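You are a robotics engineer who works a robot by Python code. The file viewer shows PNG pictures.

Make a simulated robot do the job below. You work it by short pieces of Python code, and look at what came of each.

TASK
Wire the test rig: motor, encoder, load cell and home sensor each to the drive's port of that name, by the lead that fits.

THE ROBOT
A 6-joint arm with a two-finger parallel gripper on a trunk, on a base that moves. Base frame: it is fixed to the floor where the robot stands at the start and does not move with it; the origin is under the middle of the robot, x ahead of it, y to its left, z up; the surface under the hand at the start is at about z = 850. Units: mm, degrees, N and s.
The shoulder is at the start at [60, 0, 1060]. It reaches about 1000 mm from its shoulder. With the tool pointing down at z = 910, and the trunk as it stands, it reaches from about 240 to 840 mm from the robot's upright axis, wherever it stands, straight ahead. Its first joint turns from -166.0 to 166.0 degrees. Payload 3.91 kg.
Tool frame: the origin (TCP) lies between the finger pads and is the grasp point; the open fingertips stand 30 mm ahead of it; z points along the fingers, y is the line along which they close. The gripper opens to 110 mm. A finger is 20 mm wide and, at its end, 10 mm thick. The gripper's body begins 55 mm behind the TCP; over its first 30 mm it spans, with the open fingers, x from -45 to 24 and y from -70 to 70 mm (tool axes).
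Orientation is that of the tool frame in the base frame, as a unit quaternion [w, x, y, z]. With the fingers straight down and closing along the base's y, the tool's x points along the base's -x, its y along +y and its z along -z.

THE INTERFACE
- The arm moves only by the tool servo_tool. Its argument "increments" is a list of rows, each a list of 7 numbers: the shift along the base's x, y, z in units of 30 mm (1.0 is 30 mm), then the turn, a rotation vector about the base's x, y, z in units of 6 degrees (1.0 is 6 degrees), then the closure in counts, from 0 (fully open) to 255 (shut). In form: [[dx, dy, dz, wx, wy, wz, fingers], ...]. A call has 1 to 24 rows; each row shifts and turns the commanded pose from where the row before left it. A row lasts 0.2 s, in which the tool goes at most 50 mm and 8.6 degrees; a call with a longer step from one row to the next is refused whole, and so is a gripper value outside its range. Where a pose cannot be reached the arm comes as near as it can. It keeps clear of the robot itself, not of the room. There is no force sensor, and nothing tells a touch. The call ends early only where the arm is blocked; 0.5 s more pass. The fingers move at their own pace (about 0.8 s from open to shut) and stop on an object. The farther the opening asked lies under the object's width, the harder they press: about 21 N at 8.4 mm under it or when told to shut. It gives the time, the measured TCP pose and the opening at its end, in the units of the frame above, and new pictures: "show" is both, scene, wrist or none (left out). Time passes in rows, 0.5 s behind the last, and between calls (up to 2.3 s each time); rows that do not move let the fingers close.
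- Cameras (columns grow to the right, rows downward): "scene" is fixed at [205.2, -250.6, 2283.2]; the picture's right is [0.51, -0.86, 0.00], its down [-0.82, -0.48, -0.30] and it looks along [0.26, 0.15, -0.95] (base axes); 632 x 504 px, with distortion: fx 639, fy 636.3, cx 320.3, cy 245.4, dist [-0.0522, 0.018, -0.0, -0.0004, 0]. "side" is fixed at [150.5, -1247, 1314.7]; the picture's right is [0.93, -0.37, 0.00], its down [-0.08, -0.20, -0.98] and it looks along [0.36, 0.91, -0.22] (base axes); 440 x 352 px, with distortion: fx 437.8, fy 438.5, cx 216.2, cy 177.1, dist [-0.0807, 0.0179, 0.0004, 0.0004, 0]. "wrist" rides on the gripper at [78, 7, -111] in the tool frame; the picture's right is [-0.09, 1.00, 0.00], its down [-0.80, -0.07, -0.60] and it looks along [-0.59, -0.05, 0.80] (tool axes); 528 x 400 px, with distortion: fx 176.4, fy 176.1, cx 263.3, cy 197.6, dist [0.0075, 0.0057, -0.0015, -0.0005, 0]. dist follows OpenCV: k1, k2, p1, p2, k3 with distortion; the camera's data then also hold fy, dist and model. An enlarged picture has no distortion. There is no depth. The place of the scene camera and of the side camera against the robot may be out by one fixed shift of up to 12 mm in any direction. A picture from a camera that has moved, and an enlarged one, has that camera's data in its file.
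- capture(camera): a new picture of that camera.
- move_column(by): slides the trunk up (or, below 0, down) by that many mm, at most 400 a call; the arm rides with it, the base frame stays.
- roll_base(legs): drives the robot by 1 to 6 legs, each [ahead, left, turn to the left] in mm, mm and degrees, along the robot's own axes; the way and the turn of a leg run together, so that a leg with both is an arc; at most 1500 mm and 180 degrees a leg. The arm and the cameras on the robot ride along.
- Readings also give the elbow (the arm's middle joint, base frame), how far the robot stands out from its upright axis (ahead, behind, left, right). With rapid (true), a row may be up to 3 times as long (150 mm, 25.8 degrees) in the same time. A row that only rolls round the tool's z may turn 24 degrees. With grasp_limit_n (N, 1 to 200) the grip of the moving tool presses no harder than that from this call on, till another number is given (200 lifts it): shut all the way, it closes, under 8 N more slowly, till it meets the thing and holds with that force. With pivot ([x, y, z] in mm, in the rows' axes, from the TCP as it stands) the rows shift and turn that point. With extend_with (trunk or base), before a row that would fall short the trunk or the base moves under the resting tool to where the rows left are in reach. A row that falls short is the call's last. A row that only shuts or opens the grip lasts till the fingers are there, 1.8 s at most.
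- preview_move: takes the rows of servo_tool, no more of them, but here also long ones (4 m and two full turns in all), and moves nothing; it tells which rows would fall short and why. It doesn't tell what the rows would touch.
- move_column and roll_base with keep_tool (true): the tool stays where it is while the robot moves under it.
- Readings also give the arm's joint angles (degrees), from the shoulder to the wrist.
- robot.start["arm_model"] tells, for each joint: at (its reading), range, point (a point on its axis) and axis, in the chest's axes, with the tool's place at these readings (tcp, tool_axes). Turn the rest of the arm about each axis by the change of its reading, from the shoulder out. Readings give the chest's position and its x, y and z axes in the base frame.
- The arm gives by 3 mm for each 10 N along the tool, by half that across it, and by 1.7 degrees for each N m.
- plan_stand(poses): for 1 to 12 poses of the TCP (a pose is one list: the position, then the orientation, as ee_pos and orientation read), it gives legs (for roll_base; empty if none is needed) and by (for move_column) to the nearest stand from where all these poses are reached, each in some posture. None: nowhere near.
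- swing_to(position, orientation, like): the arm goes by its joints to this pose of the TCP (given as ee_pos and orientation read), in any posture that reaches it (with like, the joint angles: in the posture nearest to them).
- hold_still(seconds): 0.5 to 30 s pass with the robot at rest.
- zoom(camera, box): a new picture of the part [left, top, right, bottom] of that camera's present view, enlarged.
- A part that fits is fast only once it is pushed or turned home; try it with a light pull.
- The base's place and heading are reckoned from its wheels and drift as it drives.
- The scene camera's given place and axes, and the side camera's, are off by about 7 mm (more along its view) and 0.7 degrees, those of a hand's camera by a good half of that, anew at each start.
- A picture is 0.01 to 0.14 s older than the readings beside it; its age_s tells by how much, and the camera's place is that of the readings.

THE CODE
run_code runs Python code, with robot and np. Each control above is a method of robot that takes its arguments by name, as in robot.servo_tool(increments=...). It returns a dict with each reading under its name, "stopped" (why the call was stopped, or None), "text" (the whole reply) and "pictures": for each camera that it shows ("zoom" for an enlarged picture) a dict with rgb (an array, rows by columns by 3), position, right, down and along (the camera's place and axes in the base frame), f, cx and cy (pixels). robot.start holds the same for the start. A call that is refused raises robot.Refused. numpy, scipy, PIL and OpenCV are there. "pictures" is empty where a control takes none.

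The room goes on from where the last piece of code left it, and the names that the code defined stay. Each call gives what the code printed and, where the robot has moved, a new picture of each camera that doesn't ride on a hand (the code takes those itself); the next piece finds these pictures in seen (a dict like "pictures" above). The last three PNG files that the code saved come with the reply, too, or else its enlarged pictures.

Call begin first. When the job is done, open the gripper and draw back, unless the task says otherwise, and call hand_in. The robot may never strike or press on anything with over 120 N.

Request:
begin()

```text
The code runs in /workdir/runs/start0.
t: 0.0
ee_pos: [515.5, -64.3, 1161.4]
orientation: [-0.001, 0.001, 1.0, 0.0]
grip_width: 109.6
joint angles: [0.0, 21.1, 0.0, 79.1, 0.0, 79.8, 0.0]
elbow: [170.5, -1.1, 1478.5]
trunk travel left (down, up): [-475.0, 65.0]
robot x, y, heading: [2.4, 3.5, -0.0]
stands out: [560.0, 280.0, 280.0, 280.0]
chest position: [0.2, -0.8, 1059.5]
chest axes: [[1.0, 0.0, -0.0008], [0.0, 1.0, 0.0001], [0.0008, -0.0001, 1.0]]
at 0 s; pictures: scene, side
```

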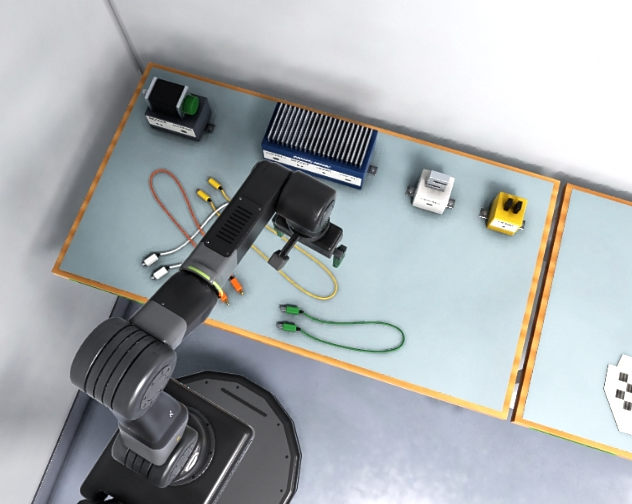

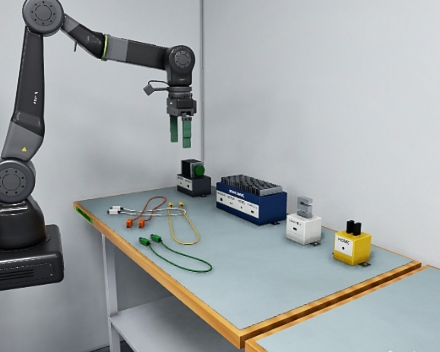

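```python
from PIL import Image
import cv2, json
print({k:v for k,v in robot.start.items() if k not in('pictures','text')})
def save(p,name,s=1):
    im=Image.fromarray(p['rgb'])
    if s!=1: im=im.resize((int(im.width*s),int(im.height*s)),Image.LANCZOS)
    im.save(name)
r=robot.zoom(camera='side',box=[160,140,380,290])
print({k:v for k,v in r['pictures']['zoom'].items() if k!='rgb'}, r['pictures']['zoom']['rgb'].shape)
save(r['pictures']['zoom'],'a.png',2)
r=robot.zoom(camera='scene',box=[120,140,420,380])
save(r['pictures']['zoom'],'b.png',2)
r=robot.capture(camera='wrist')
print({k:v for k,v in r['pictures']['wrist'].items() if k!='rgb'})
save(r['pictures']['wrist'],'c.png',2)
```

```text
{'stopped': None, 't': 0.0, 'ee_pos': [515.5, -64.3, 1161.4], 'orientation': [-0.001, 0.001, 1.0, 0.0], 'grip_width': 109.6, 'joint angles': [0.0, 21.1, 0.0, 79.1, 0.0, 79.8, 0.0], 'elbow': [170.5, -1.1, 1478.5], 'trunk travel left (down, up)': [-475.0, 65.0], 'robot x, y, heading': [2.4, 3.5, -0.0], 'stands out': [560.0, 280.0, 280.0, 280.0], 'chest position': [0.2, -0.8, 1059.5], 'chest axes': [[1.0, 0.0, -0.0008], [0.0, 1.0, 0.0001], [0.0008, -0.0001, 1.0]], 'arm_model': {'at': [-0.04, 21.08, 0.0, 79.1, 0.0, 79.82, 0.05], 'range': [[-164.0, 164.0], [-84.0, 118.0], [0.0, 0.0], [2.0, 152.0], [-164.0, 164.0], [-115.0, 115.0], [-172.0, 172.0]], 'point': [[59.3, 0.1, -179.8], [59.1, 0.1, 0.2], [105.4, 0.1, 120.6], [166.8, 0.2, 419.5], [271.4, 0.3, 350.0], [512.4, -64.6, 306.9], [512.5, -64.6, 236.9]], 'axis': [[0.0008, -0.0001, -1.0], [-0.0008, 1.0, -0.0001], [0.0, 0.0, 0.0], [-0.0008, 1.0, -0.0001], [0.9844, 0.0007, -0.176], [-0.0008, 1.0, -0.0001], [0.0008, -0.0001, -1.0]], 'slides': [False, False, False, False, False, False, False], 'tcp': [512.6, -64.7, 101.9], 'tool_axes': [[-1.0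, 0.0, -0.0008], [0.0, 1.0, -0.0001], [0.0008, -0.0001, -1.0]]}}
{'position': array([  150.5, -1247. ,  1314.7]), 'right': array([ 0.931 , -0.3651,  0.    ]), 'down': array([-0.0793, -0.2022, -0.9761]), 'along': array([ 0.3564,  0.9087, -0.2172]), 'f': 863.7, 'cx': 111.6, 'cy': 99.3, 'age_s': 0.033} (351, 440, 3)
{'position': array([ 436.8,  -59.4, 1272.2]), 'right': array([ 8.740e-02,  9.962e-01, -4.000e-04]), 'down': array([ 0.8018, -0.0701,  0.5935]), 'along': array([ 0.5912, -0.0522, -0.8048]), 'f': 176.4, 'cx': 263.3, 'cy': 197.6, 'fy': 176.1, 'dist': array([ 0.0075,  0.0057, -0.0015, -0.0005,  0.    ]), 'model': 'radial', 'age_s': 0.028}
at 0 s; pictures: a.png, b.png, c.png
```

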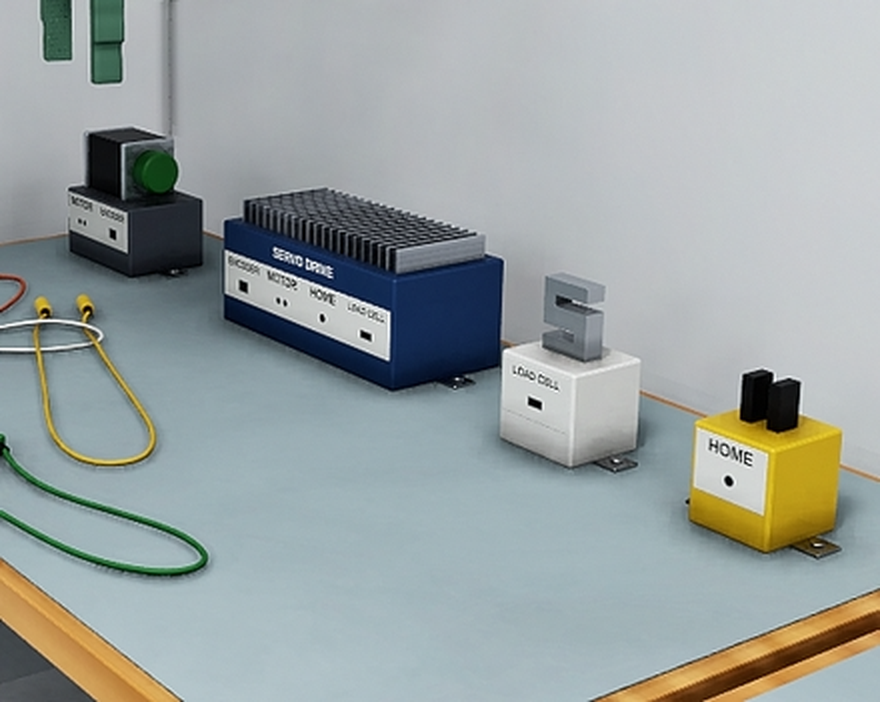

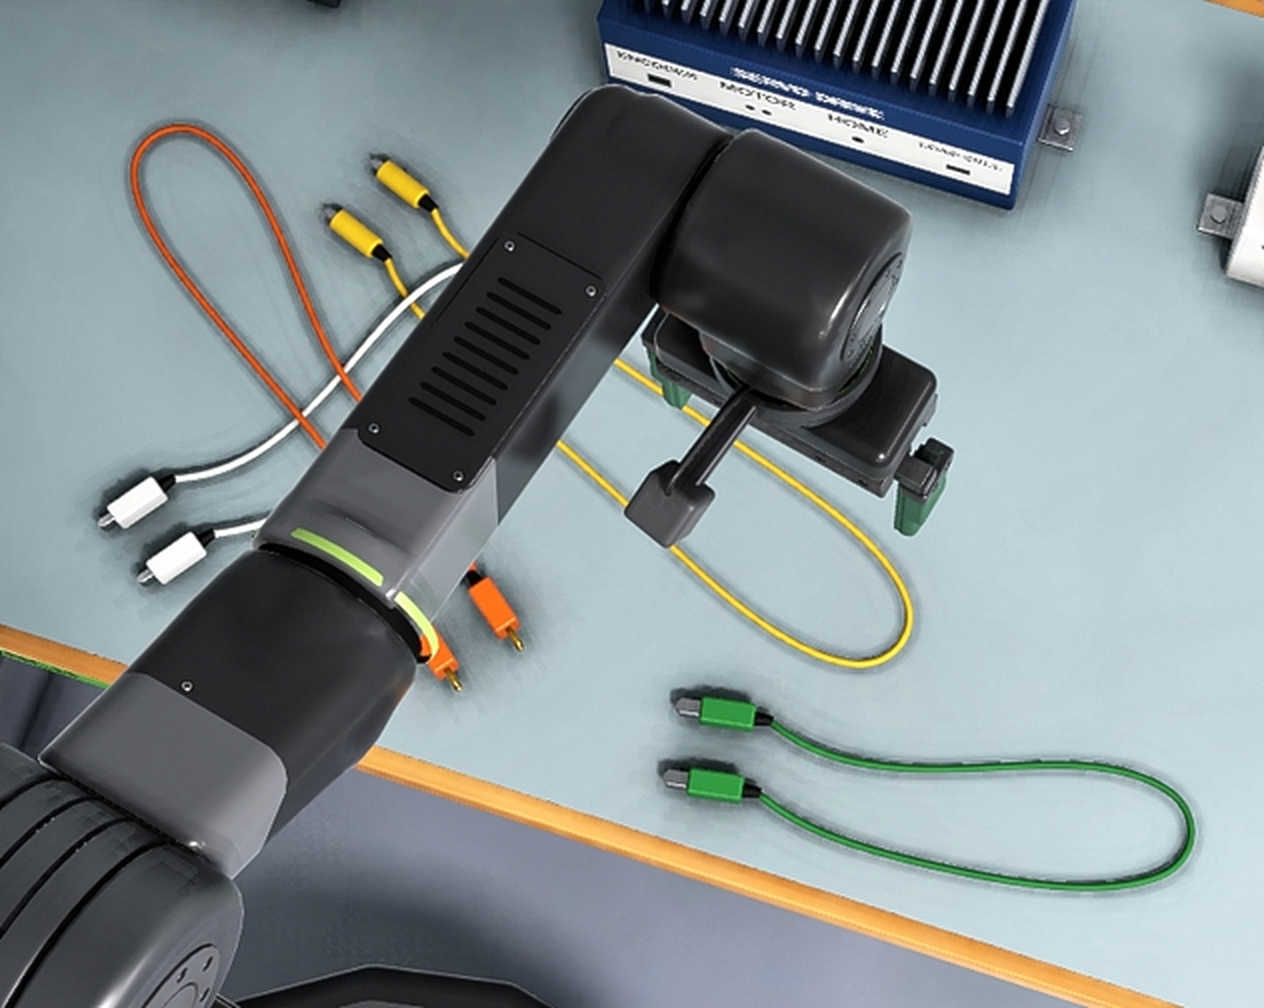

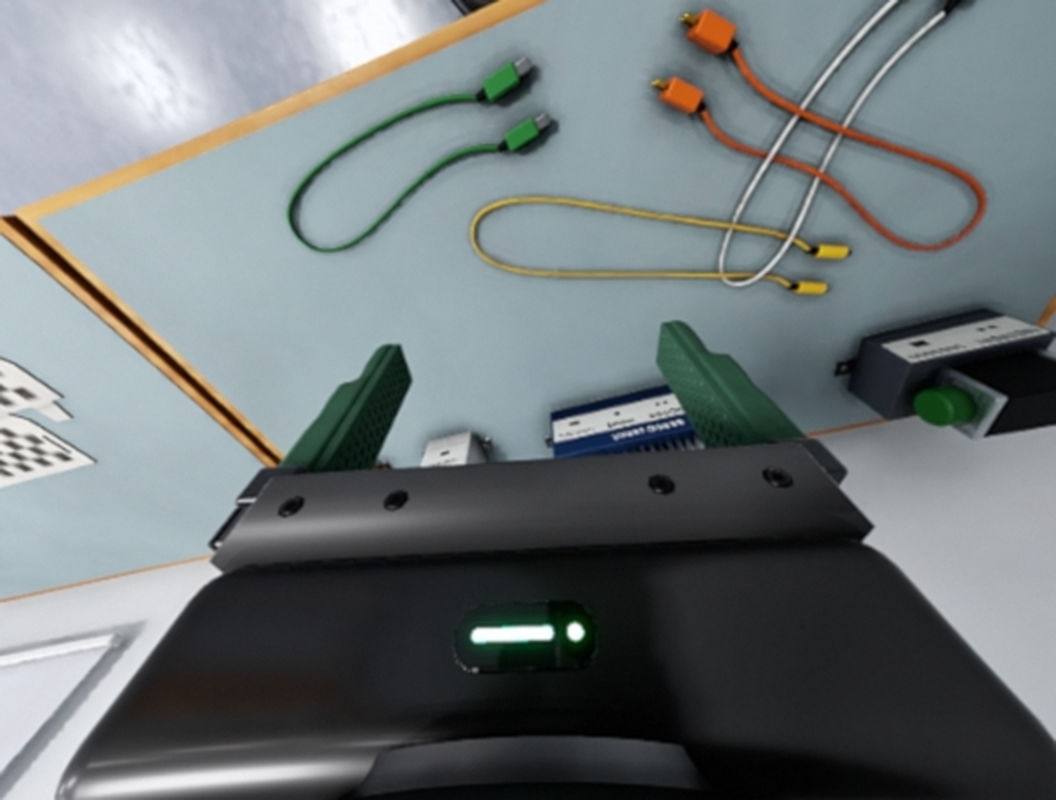

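```python
from scipy.spatial.transform import Rotation as Rot
def ray(p,u,v):
    f=p['f']; fy=p.get('fy',f)
    if 'dist' in p and p['dist'] is not None:
        K=np.array([[f,0,p['cx']],[0,fy,p['cy']],[0,0,1.]])
        x,y=cv2.undistortPoints(np.array([[[u,v]]],float),K,np.array(p['dist'],float))[0,0]
    else:
        x,y=(u-p['cx'])/f,(v-p['cy'])/fy
    d=np.array(p['right'])*x+np.array(p['down'])*y+np.array(p['along'])
    return np.array(p['position'],float),d/np.linalg.norm(d)
def onz(p,u,v,z):
    o,d=ray(p,u,v); return o+d*(z-o[2])/d[2]
def proj(p,X):
    X=np.array(X,float)-np.array(p['position'])
    c=np.array([X@p['right'],X@p['down'],X@p['along']])
    f=p['f']; fy=p.get('fy',f)
    K=np.array([[f,0,p['cx']],[0,fy,p['cy']],[0,0,1.]])
    d=np.array(p['dist'],float) if 'dist' in p else np.zeros(5)
    return cv2.projectPoints(c[None],np.zeros(3),np.zeros(3),K,d)[0][0,0]
def tri(rays):
    A=np.zeros((3,3));b=np.zeros(3)
    for o,d in rays:
        M=np.eye(3)-np.outer(d,d);A+=M;b+=M@o
    X=np.linalg.solve(A,b)
    return X,[round(float(np.linalg.norm(np.cross(X-o,d))),2) for o,d in rays]
np.set_printoptions(precision=2,suppress=True)
sc=robot.start['pictures']['scene']; sd=robot.start['pictures']['side']
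for n,(u,v) in dict(tl=(150,63),tr=(560,180),br=(510,420),bl=(52,271),gp1=(290,309),gp2=(287,326),gloop=(404,338),y1=(215,183),y2=(203,195),yloop=(337,295),o1=(236,285),o2=(222,295),oloop=(160,170),w1=(151,259),w2=(160,272),drL=(262,160),drR=(361,190),lc=(440,214),home=(510,236),motor=(197,141)).items():
    print(n,onz(sc,u,v,850))
z1=robot.zoom(camera='side',box=[170,150,250,214])['pictures']['zoom'];save(z1,'a.png',2)
z2=robot.zoom(camera='side',box=[210,170,290,234])['pictures']['zoom'];save(z2,'b.png',2)
z3=robot.zoom(camera='wrist',box=[200,0,500,160])['pictures']['zoom'];save(z3,'c.png',2)
```

```text
tl [794.87 610.44 850.  ]
tr [1032.27 -444.29  850.  ]
br [ 454.45 -584.1   850.  ]
bl [216.87 484.62 850.  ]
gp1 [423.18 -42.1  850.  ]
gp2 [386.16 -56.65 850.  ]
gloop [ 496.28 -297.95  850.  ]
y1 [597.22 276.84 850.  ]
y2 [556.24 284.57 850.  ]
yloop [ 505.92 -117.99  850.  ]
o1 [408.17  94.56 850.  ]
o2 [371.84 109.48 850.  ]
oloop [557.82 412.46 850.  ]
w1 [359.64 300.31 850.  ]
w2 [344.37 264.   850.  ]
drL [707.02 210.95 850.  ]
drR [760.83 -37.55 850.  ]
lc [ 802.88 -230.8   850.  ]
home [ 838.09 -400.    850.  ]
motor [669.27 378.   850.  ]
at 0 s; pictures: a.png, b.png, c.png
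```

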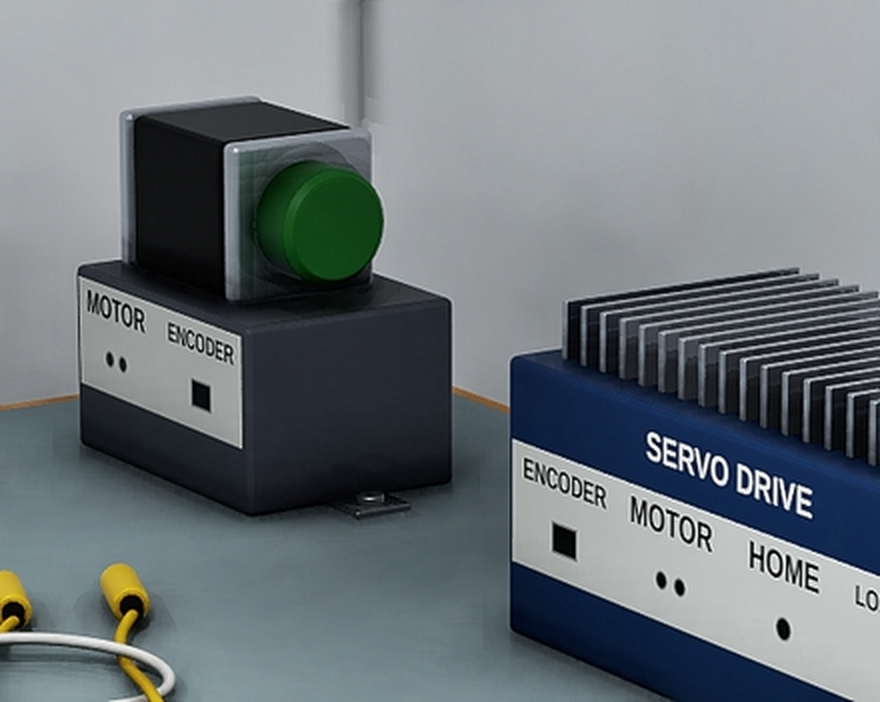

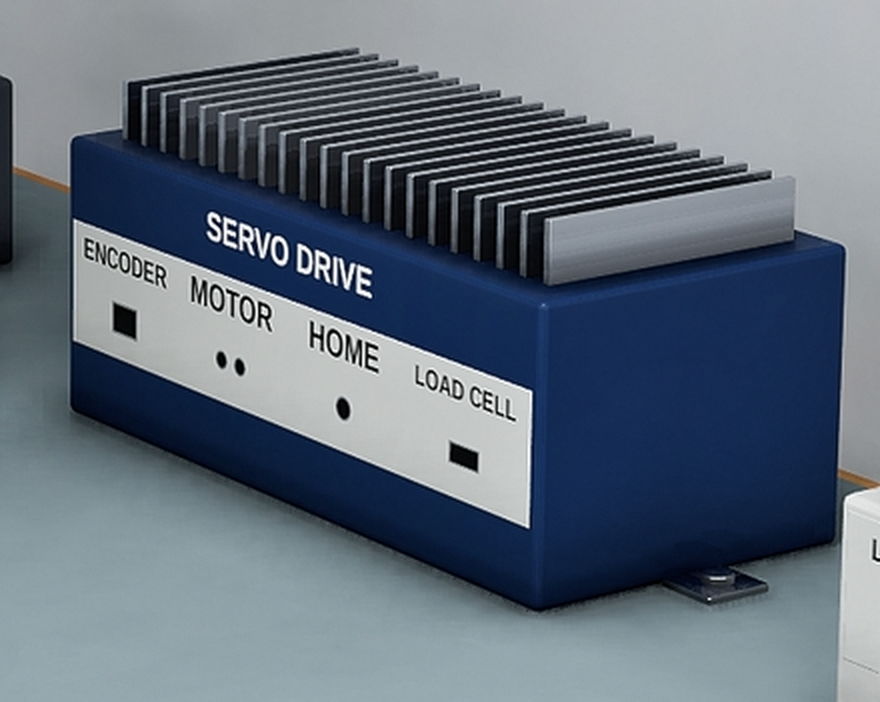

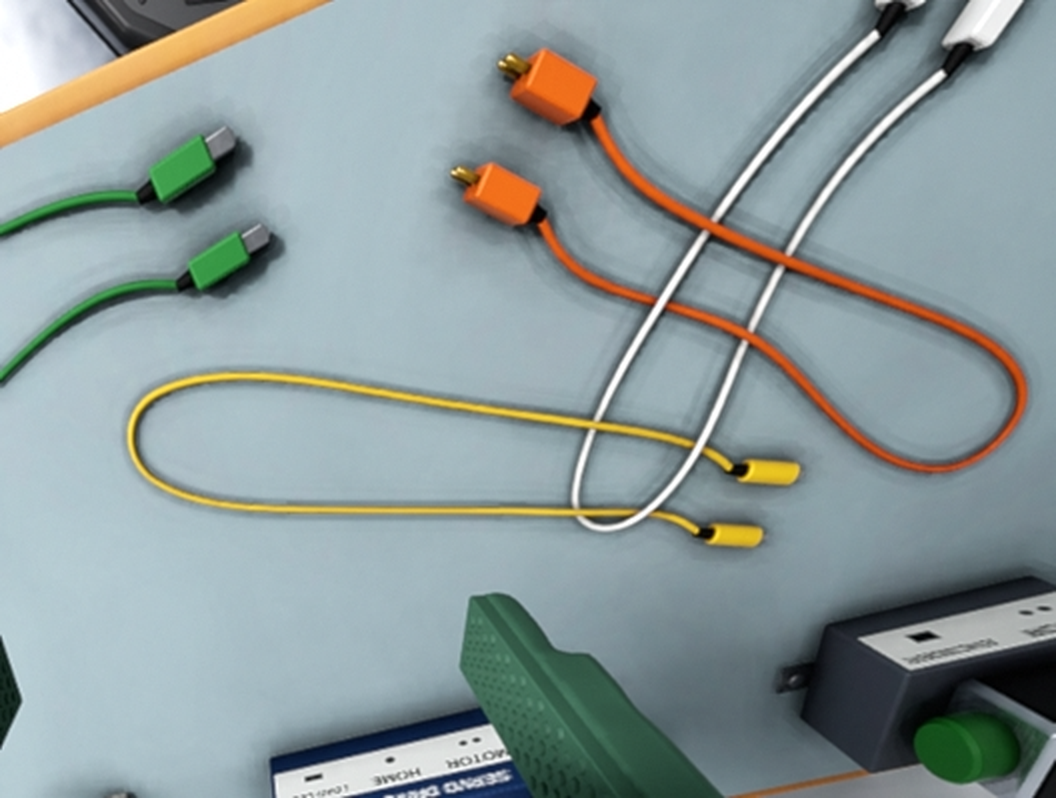

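```python
R0=np.diag([-1.,1,-1])
def Rt(yaw,tilt=0,roll=0):
    # yaw: heading of forward dir; tilt: fingers lean forward; roll about forward dir
    return (Rot.from_euler('z',yaw,degrees=True)*Rot.from_euler('x',roll,degrees=True)*Rot.from_euler('y',-tilt,degrees=True)).as_matrix()@R0
def q2R(q): return Rot.from_quat([q[1],q[2],q[3],q[0]]).as_matrix()
def R2q(R):
    q=Rot.from_matrix(R).as_quat(); return [float(q[3]),float(q[0]),float(q[1]),float(q[2])]
class S: pass
st=S(); st.g=0; st.r=robot.start
st.cp=np.array(robot.start['ee_pos'],float); st.cR=q2R(robot.start['orientation'])
def upd(r):
    st.r=r; st.p=np.array(r['ee_pos'],float); st.R=q2R(r['orientation']); return r
upd(robot.start)
def rows_to(p0,R0_,p1,R1,step=30,ang=6,g=None):
    d=np.array(p1,float)-p0; w=Rot.from_matrix(R1@R0_.T).as_rotvec(degrees=True)
    n=int(max(1,np.ceil(np.linalg.norm(d)/step),np.ceil(np.linalg.norm(w)/ang)))
    return [[*map(float,d/n/30),*map(float,w/n/6),st.g if g is None else g] for _ in range(n)]
def run_rows(rows,**kw):
    for i in range(0,len(rows),24):
        r=upd(robot.servo_tool(increments=rows[i:i+24],**kw))
        if r['stopped']:
            print('STOPPED',r['stopped'],r['text']); return r
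    return r
def go(p=None,R=None,step=30,ang=6,g=None,quiet=False,**kw):
    if g is not None: st.g=g
    p=st.p.copy() if p is None else np.array(p,float); R=st.R if R is None else R
    r=run_rows(rows_to(st.p,st.R,p,R,step,ang),**kw)
    if not quiet: print('at',st.p,'err',st.p-p,'rot err',Rot.from_matrix(st.R@R.T).as_rotvec(degrees=True),'w',r['grip_width'],'j',r['joint angles'])
    return r
def wz(box=None):
    if box is None: r=robot.capture(camera='wrist'); p=r['pictures']['wrist']
    else: r=robot.zoom(camera='wrist',box=[int(b) for b in box]); p=r['pictures']['zoom']
    p['tp']=st.p.copy(); p['tR']=st.R.copy()
    return p
r=go([420,200,1080],Rt(12.7,0))
print(r['text'])
w=wz(); save(w,'a.png',2)
```

```text
at [ 417.4  199.  1082. ] err [-2.6 -1.   2. ] rot err [-0.11 -0.01 -0.07] w 109.6 j [-38.4, 19.4, 0.0, 94.9, -0.2, 65.7, 25.9]
t: 3.1
ee_pos: [417.4, 199.0, 1082.0]
orientation: [0.0, -0.11, 0.994, -0.001]
grip_width: 109.6
joint angles: [-38.4, 19.4, 0.0, 94.9, -0.2, 65.7, 25.9]
elbow: [135.9, 62.3, 1482.3]
joints allow a turn about the tool's z of: [140.0, -190.0]
trunk travel left (down, up): [-475.0, 65.0]
robot x, y, heading: [2.4, 3.5, -0.0]
stands out: [467.0, 280.0, 306.0, 280.0]
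chest position: [-0.0, 1.6, 1059.9]
chest axes: [[1.0, 0.0, -0.0005], [0.0, 1.0, -0.0006], [0.0005, 0.0006, 1.0]]
at 3 s; pictures: scene, side, a.png
```

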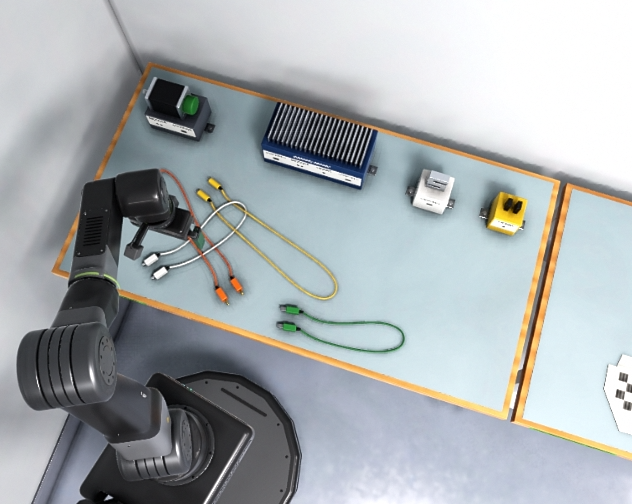

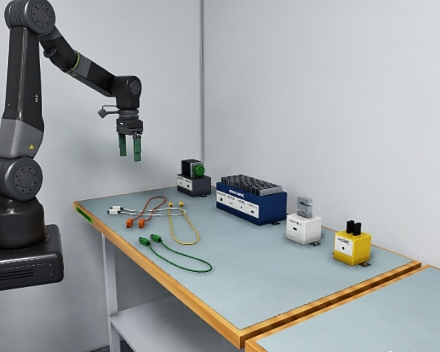

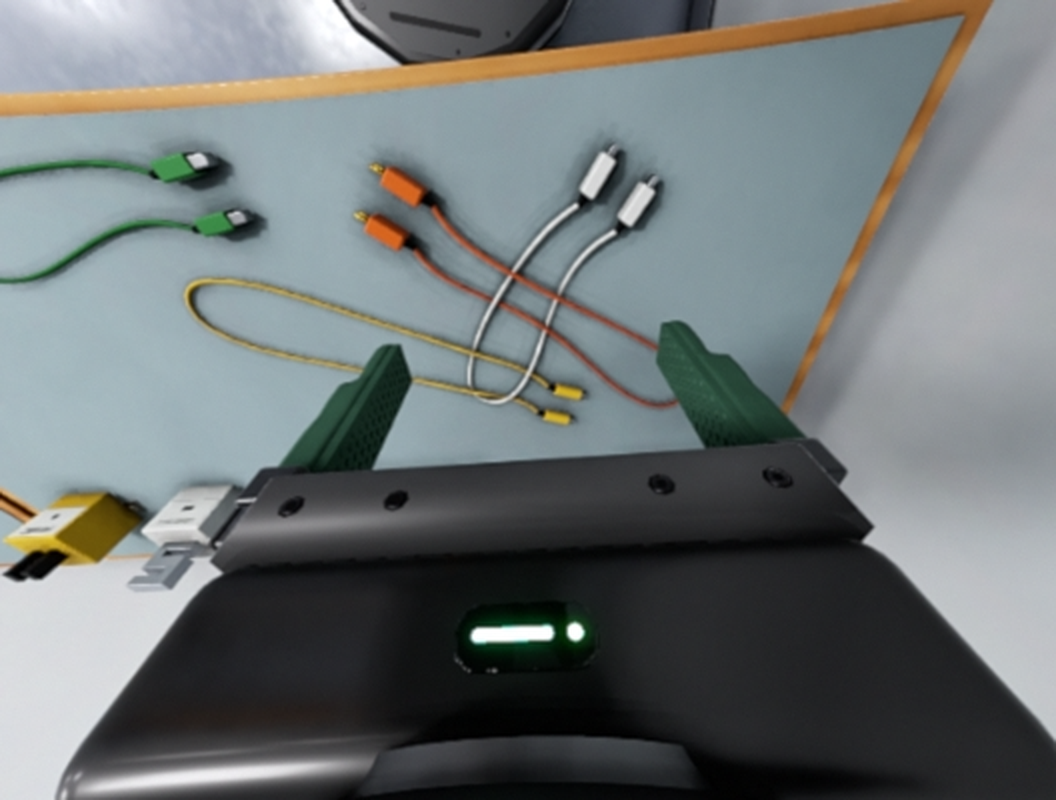

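```python
V={}
V['s0']=seen['scene']
V['w_or']=wz([160,60,240,140]); save(V['w_or'],'a.png',2)
V['w_wh']=wz([270,60,350,130]); save(V['w_wh'],'b.png',2)
V['w_x']=wz([200,110,320,220]); save(V['w_x'],'c.png',2)
V['w_gr']=wz([60,60,140,130])
print(V['w_or']['rgb'].shape,V['w_or']['f'],V['w_or']['cx'],V['w_or']['cy'])
for i in range(2):
    r=robot.hold_still(seconds=1); print(r['ee_pos'],r['orientation'],r['chest position'])
```

```text
(399, 528, 3) 889.6 580.8 687.8
[417.5, 199.0, 1082.0] [0.0, -0.11, 0.994, -0.001] [-0.0, 1.6, 1059.9]
[417.5, 199.0, 1082.0] [0.0, -0.11, 0.994, -0.001] [-0.0, 1.6, 1059.9]
at 5 s; pictures: scene, side, a.png, b.png, c.png
```

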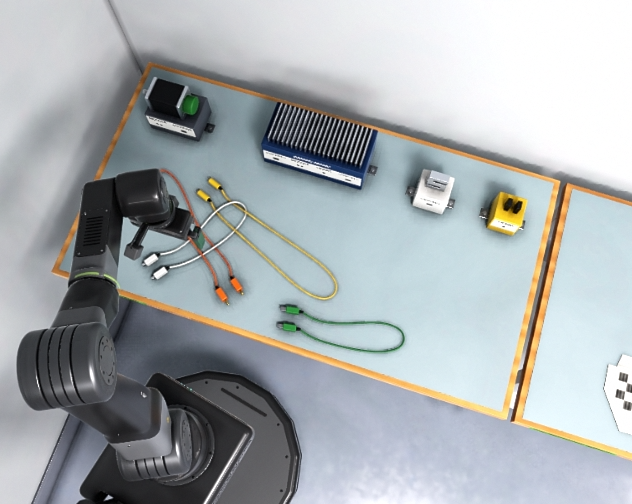

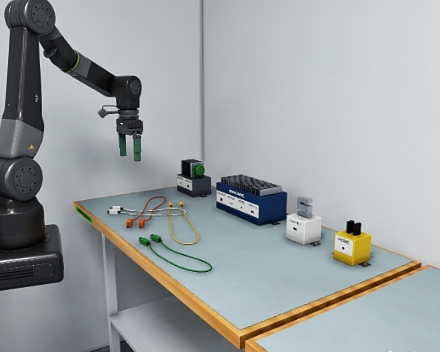

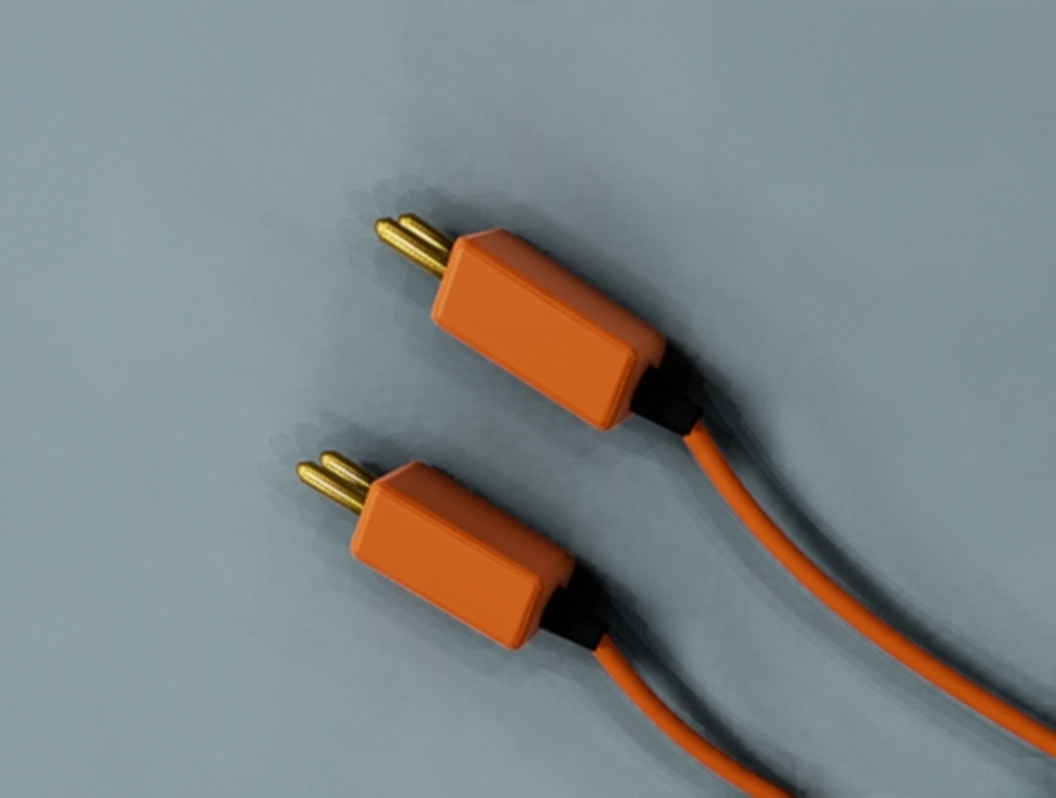

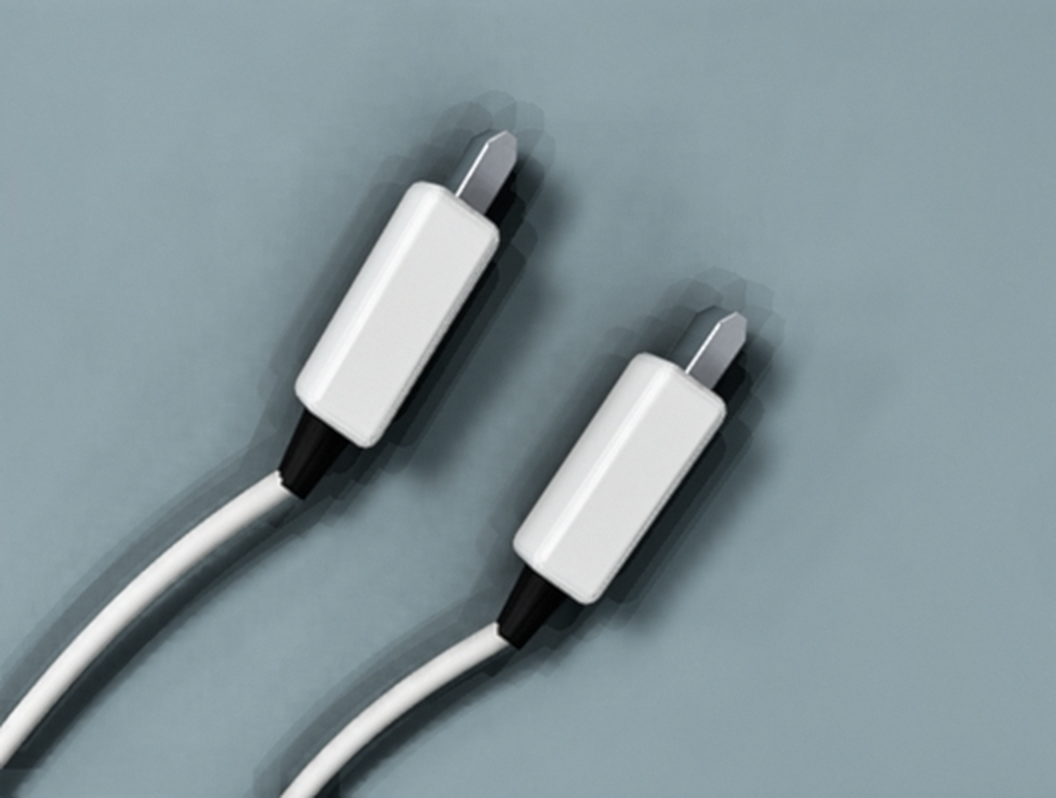

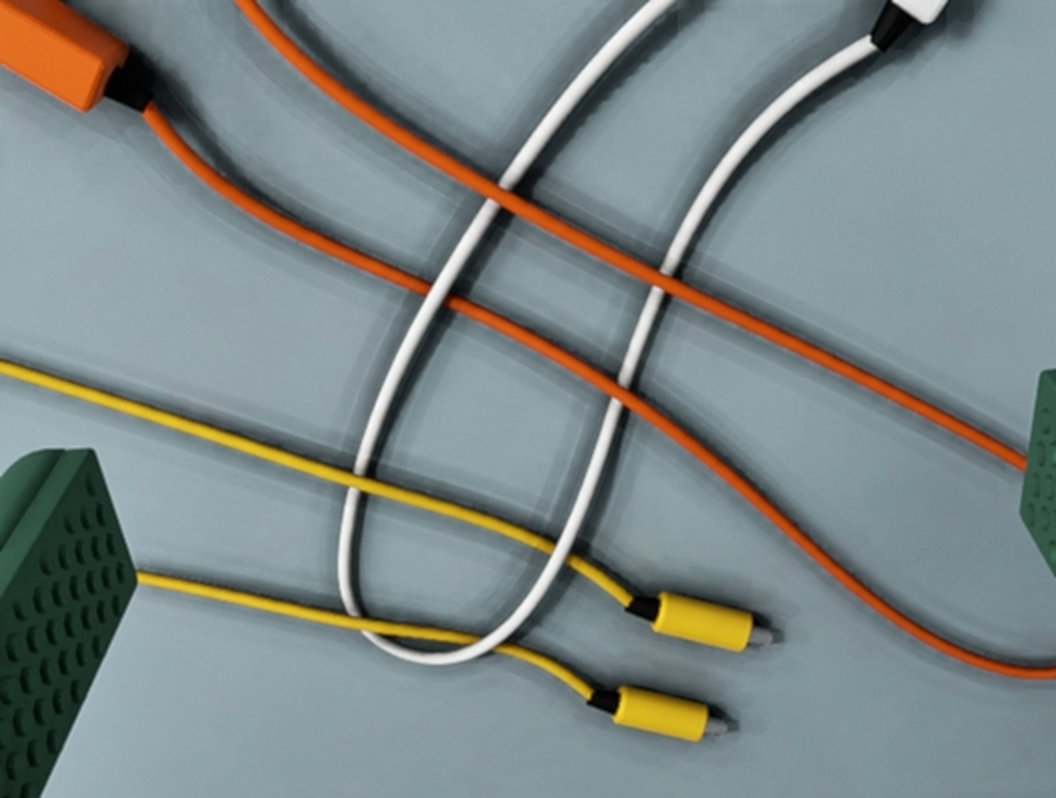

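```python
PH=12.7
en=np.array([np.cos(np.radians(PH)),np.sin(np.radians(PH)),0]); el=np.array([-en[1],en[0],0]); ez=np.array([0,0,1.])
def T(n,l,z): return n*en+l*el+z*ez
def iT(X): return np.array([X@en,X@el,X[2]])
for n,(u,v) in dict(drL=(262,160),drR=(361,190),lc=(440,214),home=(510,236),motor=(197,141)).items(): print(n,iT(onz(sc,u,v,850)))
r=go(T(620,-70,1000),Rt(PH,30))
r=go(T(620,-70,1000),Rt(PH,30))
w=wz(); save(w,'a.png',2)
```

```text
drL [736.09  50.35 850.  ]
drR [ 733.97 -203.9   850.  ]
lc [ 732.49 -401.66  850.  ]
home [ 729.64 -574.47  850.  ]
motor [735.99 221.61 850.  ]
at [619.1  65.9 998.1] err [-1.12 -2.12 -1.9 ] rot err [-0.15 -0.13  0.34] w 109.6 j [-13.6, 35.0, 0.0, 93.9, -1.3, 20.9, 1.8]
at [620.4  69.5 998.6] err [ 0.18  1.48 -1.4 ] rot err [ 0.33  0.17 -0.24] w 109.6 j [-13.8, 35.0, 0.0, 93.5, -1.2, 21.5, 2.4]
at 9 s; pictures: scene, side, a.png
```

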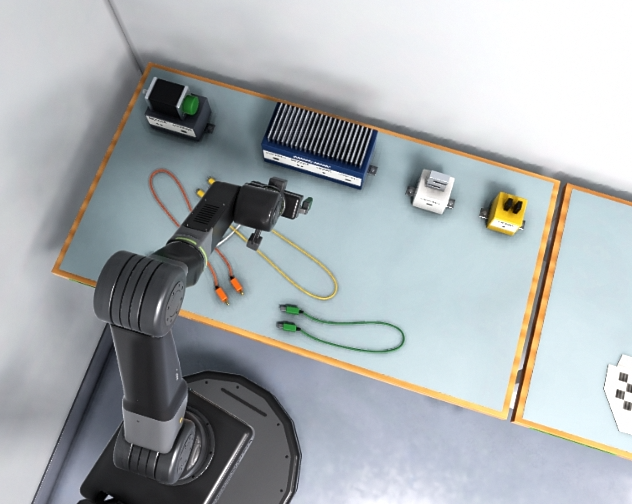

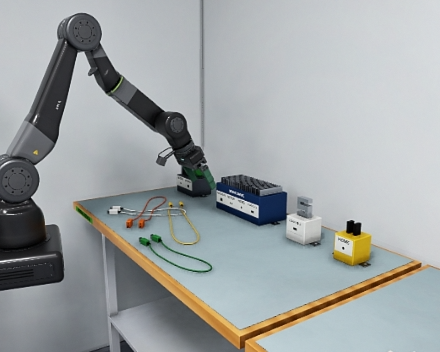

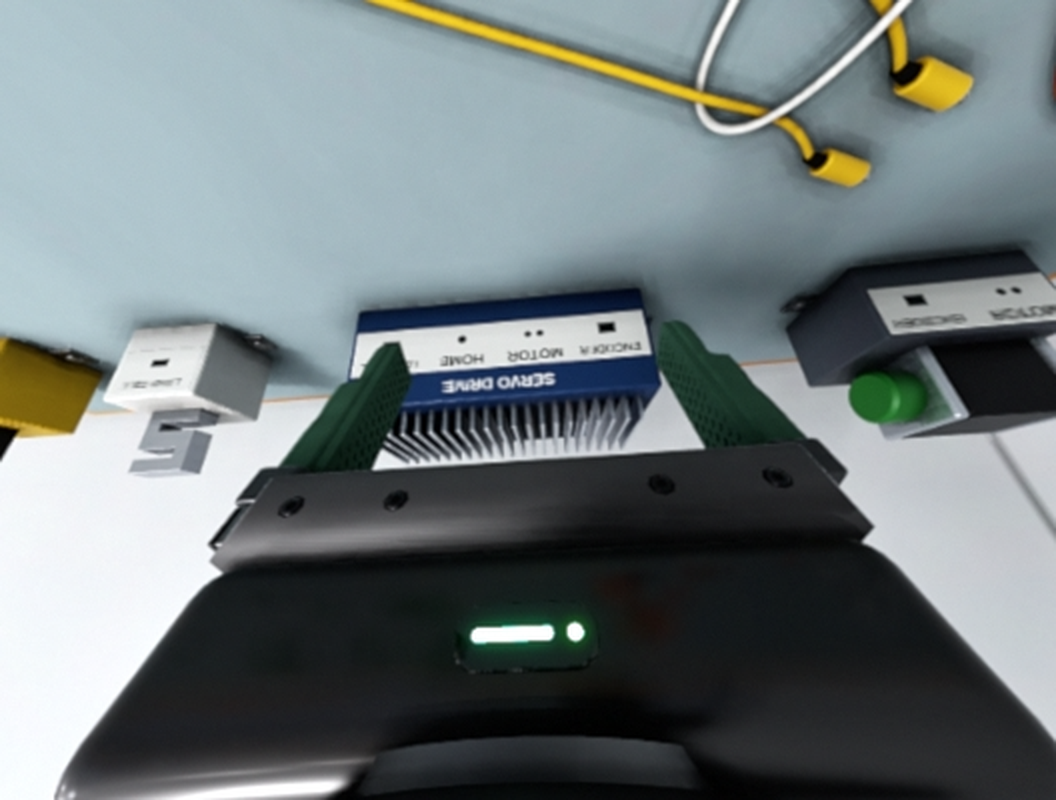

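```python
# commanded-pose tracking
st.cp=T(620,-70,1000)+np.array([0.2,0.7,-0.2]); st.cR=Rt(PH,30)
LOG=[]
def go(p=None,R=None,step=30,ang=6,g=None,quiet=False,**kw):
    if g is not None: st.g=g
    p=st.cp.copy() if p is None else np.array(p,float); R=st.cR if R is None else R
    r=run_rows(rows_to(st.cp,st.cR,p,R,step,ang),**kw)
    st.cp=p; st.cR=R
    e=st.p-p; er=Rot.from_matrix(st.R@R.T).as_rotvec(degrees=True)
    LOG.append((p.copy(),e,er))
    if not quiet: print('cmdT',iT(p),'errT',iT(e),'rot',er,'w',r['grip_width'],'j',r['joint angles'])
    return r
def wz(box=None):
    if box is None: r=robot.capture(camera='wrist'); p=r['pictures']['wrist']
    else: r=robot.zoom(camera='wrist',box=[int(b) for b in box]); p=r['pictures']['zoom']
    p['tp']=st.p.copy(); p['tR']=st.R.copy(); p['cp']=st.cp.copy(); p['cR']=st.cR.copy()
    return p
def wzat(X,w=88,full=None):
    f=wz() if full is None else full
    u,v=proj(f,X); h=w*400/528
    u=np.clip(u,w/2,528-w/2); v=np.clip(v,h/2,400-h/2)
    return wz([u-w/2,v-h/2,u+w/2,v+h/2])
r=go(T(660,-70,940),Rt(PH,25))
f=wz(); save(f,'a.png',2)
p=wzat(T(735,-20,895),88,f); save(p,'b.png',2)
p=wzat(T(735,-140,895),88,f); save(p,'c.png',2)
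print(f['position'],(f['position']-st.p)@st.R, np.array([f['right'],f['down'],f['along']])@st.R)
```

```text
cmdT [660. -70. 940.] errT [-1.09  2.18 -0.3 ] rot [ 0.18 -0.09 -0.19] w 109.6 j [-13.8, 45.3, 0.0, 85.5, -1.2, 24.1, 2.4]
[ 541.    58.2 1007.4] [  78.43    5.44 -111.54] [[-0.09  1.    0.  ]
 [-0.8  -0.07 -0.59]
 [-0.59 -0.05  0.8 ]]
at 10 s; pictures: scene, side, a.png, b.png, c.png
```

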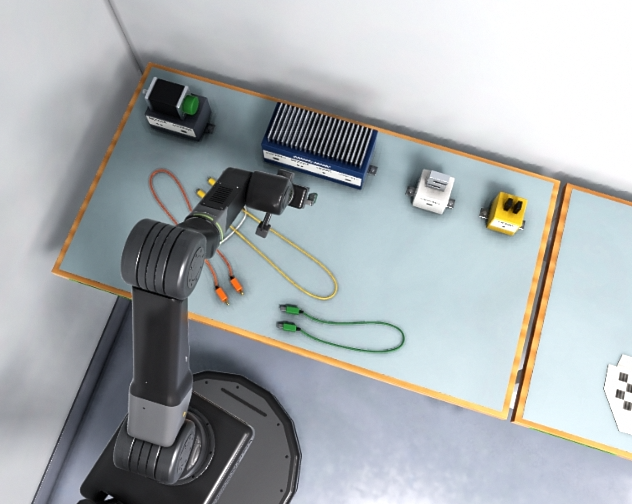

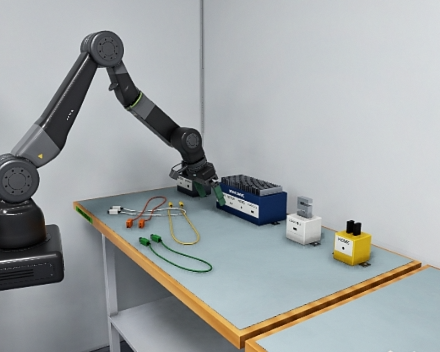

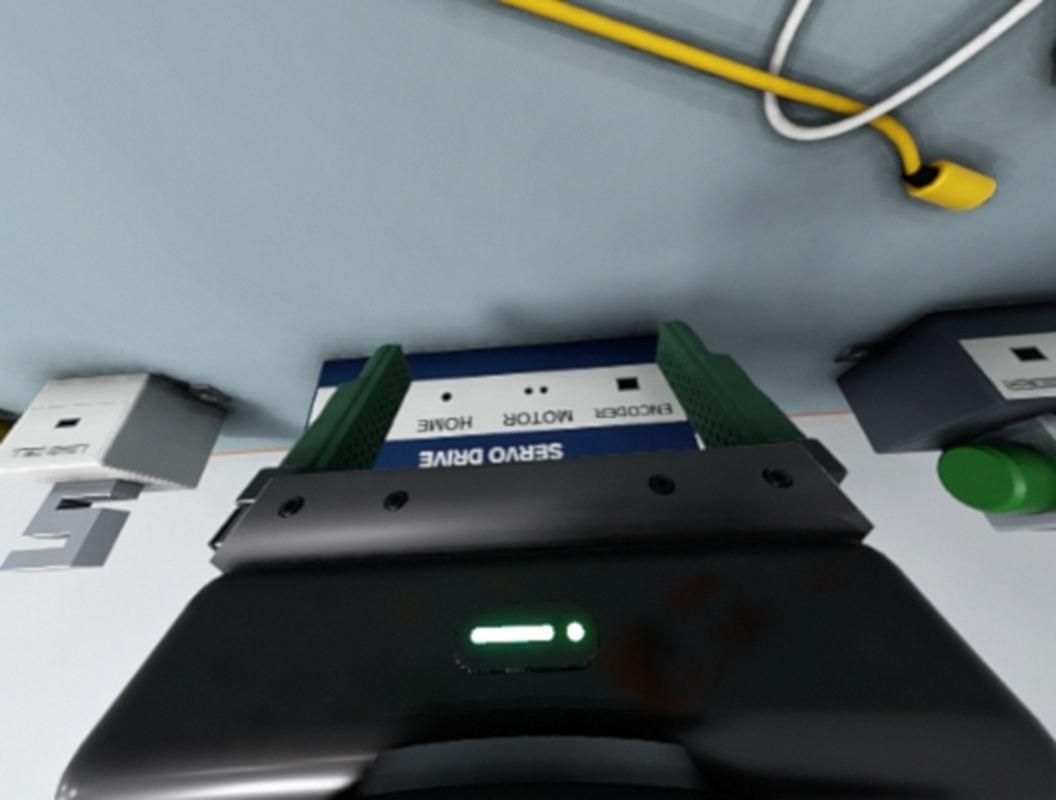

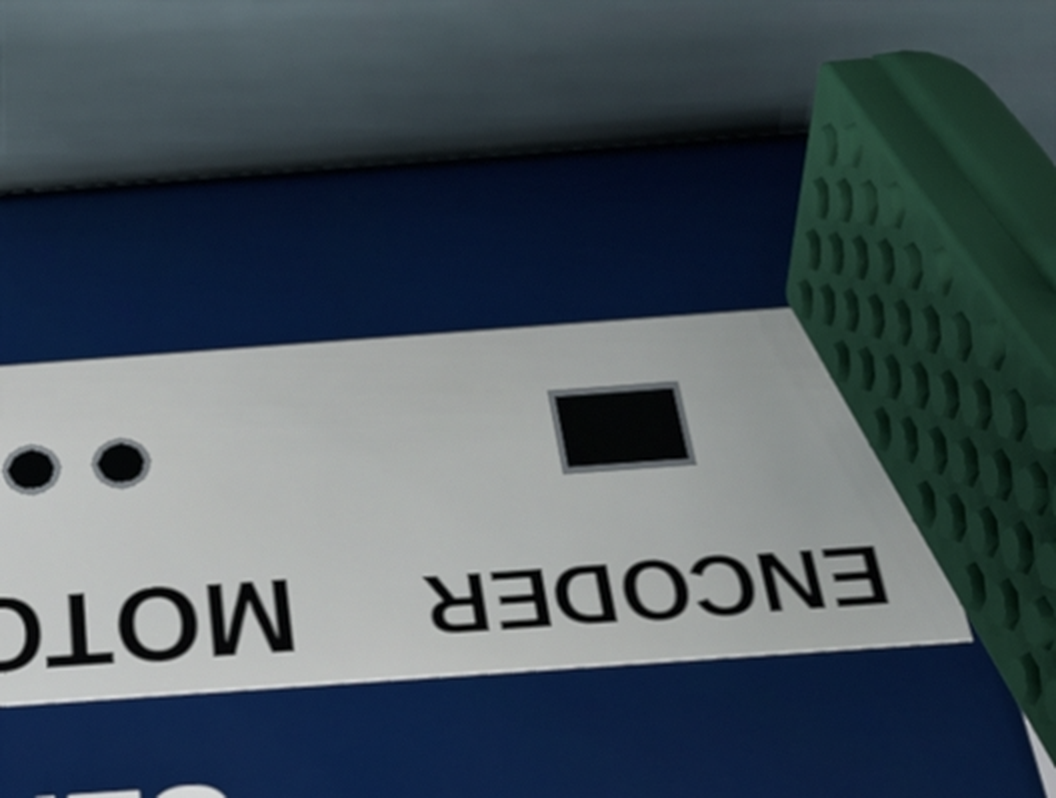

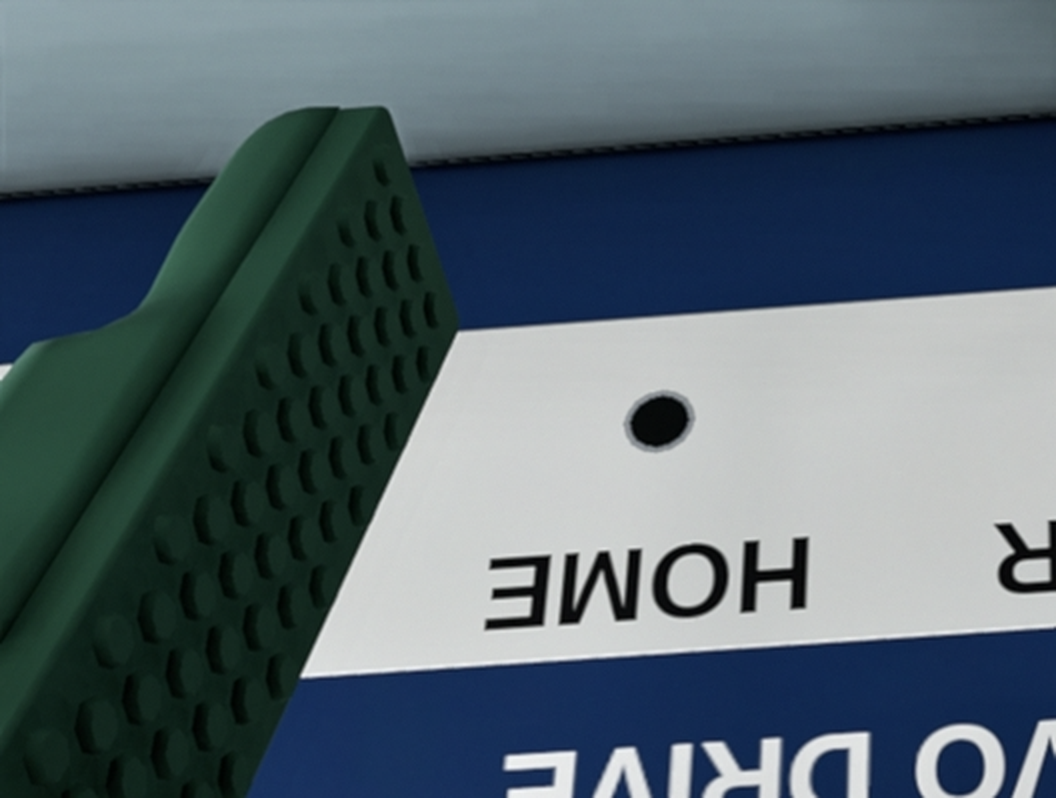

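```python
def camR(p): return np.array([p['right'],p['down'],p['along']]).T
def chk(p):
    print(' cam in cmd',(p['position']-p['cp'])@p['cR'],' in read',(p['position']-p['tp'])@p['tR'],' rot cmd',Rot.from_matrix(p['cR'].T@camR(p)).as_rotvec(degrees=True))
CAL=[]
def snap(X,w=150):
    f=wz(); p=wzat(X,w,f); chk(f); return p
CAL.append(snap(T(735,-50,895),132))
for (n,l,z,yaw,tilt) in [(660,-10,940,0,25),(660,-140,940,0,25),(600,-75,930,0,25),(660,-75,1000,0,10),(640,-75,930,0,40),(640,-140,950,20,25),(640,-10,950,-20,25),(690,-45,930,0,25)]:
    go(T(n,l,z),Rt(PH+yaw,tilt),quiet=False)
    CAL.append(snap(T(735,-60,895),176))
def montage(ps,name,cols=3,s=1):
    ims=[Image.fromarray(p['rgb'] if isinstance(p,dict) else p) for p in ps]
    W=max(i.width for i in ims);H=max(i.height for i in ims)
    M=Image.new('RGB',(W*cols,H*((len(ims)+cols-1)//cols)))
    for k,i in enumerate(ims): M.paste(i,(W*(k%cols),H*(k//cols)))
    if s!=1: M=M.resize((int(M.width*s),int(M.height*s)),Image.LANCZOS)
    M.save(name)
montage(CAL,'a.png')
```

```text
cam in cmd [  79.77    7.84 -111.56]  in read [  78.43    5.44 -111.54]  rot cmd [-27.67 -30.3   91.7 ]
cmdT [660. -10. 940.] errT [-0.29  2.58  0.9 ] rot [ 0.18 -0.09 -0.19] w 109.6 j [-20.5, 45.1, 0.0, 87.3, -8.6, 22.9, 15.3]
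 cam in cmd [  80.18    9.06 -111.98]  in read [  80.09    6.25 -111.21]  rot cmd [-27.61 -30.32  91.64]
cmdT [ 660. -140.  940.] errT [ 0.33  3.9  -0.1 ] rot [ 0.15 -0.09 -0.08] w 109.6 j [-6.1, 46.2, 0.0, 81.8, 6.2, 27.1, -11.3]
 cam in cmd [  78.49    7.24 -112.4 ]  in read [  78.52    3.33 -112.8 ]  rot cmd [-27.66 -30.25  91.68]
cmdT [600. -75. 930.] errT [0.36 2.54 1.8 ] rot [ 0.07 -0.1  -0.22] w 109.6 j [-13.4, 41.1, 0.0, 96.4, -1.4, 17.3, 2.2]
 cam in cmd [  79.22    8.52 -113.74]  in read [  80.11    5.57 -112.42]  rot cmd [-27.48 -30.45  91.72]
cmdT [ 660.  -75. 1000.] errT [ 1.59 -1.42  2.2 ] rot [ 0.27  0.22 -0.22] w 109.6 j [-12.9, 43.8, 0.0, 71.6, 0.3, 54.6, 0.4]
 cam in cmd [  78.      6.85 -113.37]  in read [  80.27    8.4  -111.23]  rot cmd [-27.68 -29.99  91.8 ]
cmdT [640. -75. 930.] errT [1.56 0.23 1.5 ] rot [ 0.31  0.03 -0.12] w 109.6 j [-13.0, 44.4, 0.0, 97.4, -0.1, -1.9, 0.6]
 cam in cmd [  77.56    5.66 -112.47]  in read [  79.67    5.33 -112.36]  rot cmd [-27.82 -30.23  91.78]
cmdT [ 640. -140.  950.] errT [0.74 0.21 0.6 ] rot [0.2  0.14 0.07] w 109.6 j [-1.9, 44.3, 0.0, 79.9, 21.9, 36.1, -46.2]
 cam in cmd [  78.1     5.83 -110.79]  in read [  79.09    6.31 -110.53]  rot cmd [-27.65 -29.85  91.8 ]
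cmdT [640. -10. 950.] errT [1.41 0.97 1.4 ] rot [-0.03 -0.01  0.01] w 109.6 j [-23.0, 42.9, 0.0, 92.3, -29.6, 25.8, 55.0]
 cam in cmd [  77.26    6.63 -113.15]  in read [  78.73    5.23 -112.32]  rot cmd [-27.54 -30.15  91.42]
cmdT [690. -45. 930.] errT [0.15 1.61 1.4 ] rot [0.22 0.14 0.06] w 109.6 j [-16.2, 48.5, 0.0, 80.4, -2.9, 26.1, 6.0]
 cam in cmd [  78.22    6.72 -113.71]  in read [  79.12    5.52 -112.36]  rot cmd [-27.74 -30.1   91.76]
at 22 s; pictures: scene, side, a.png
```

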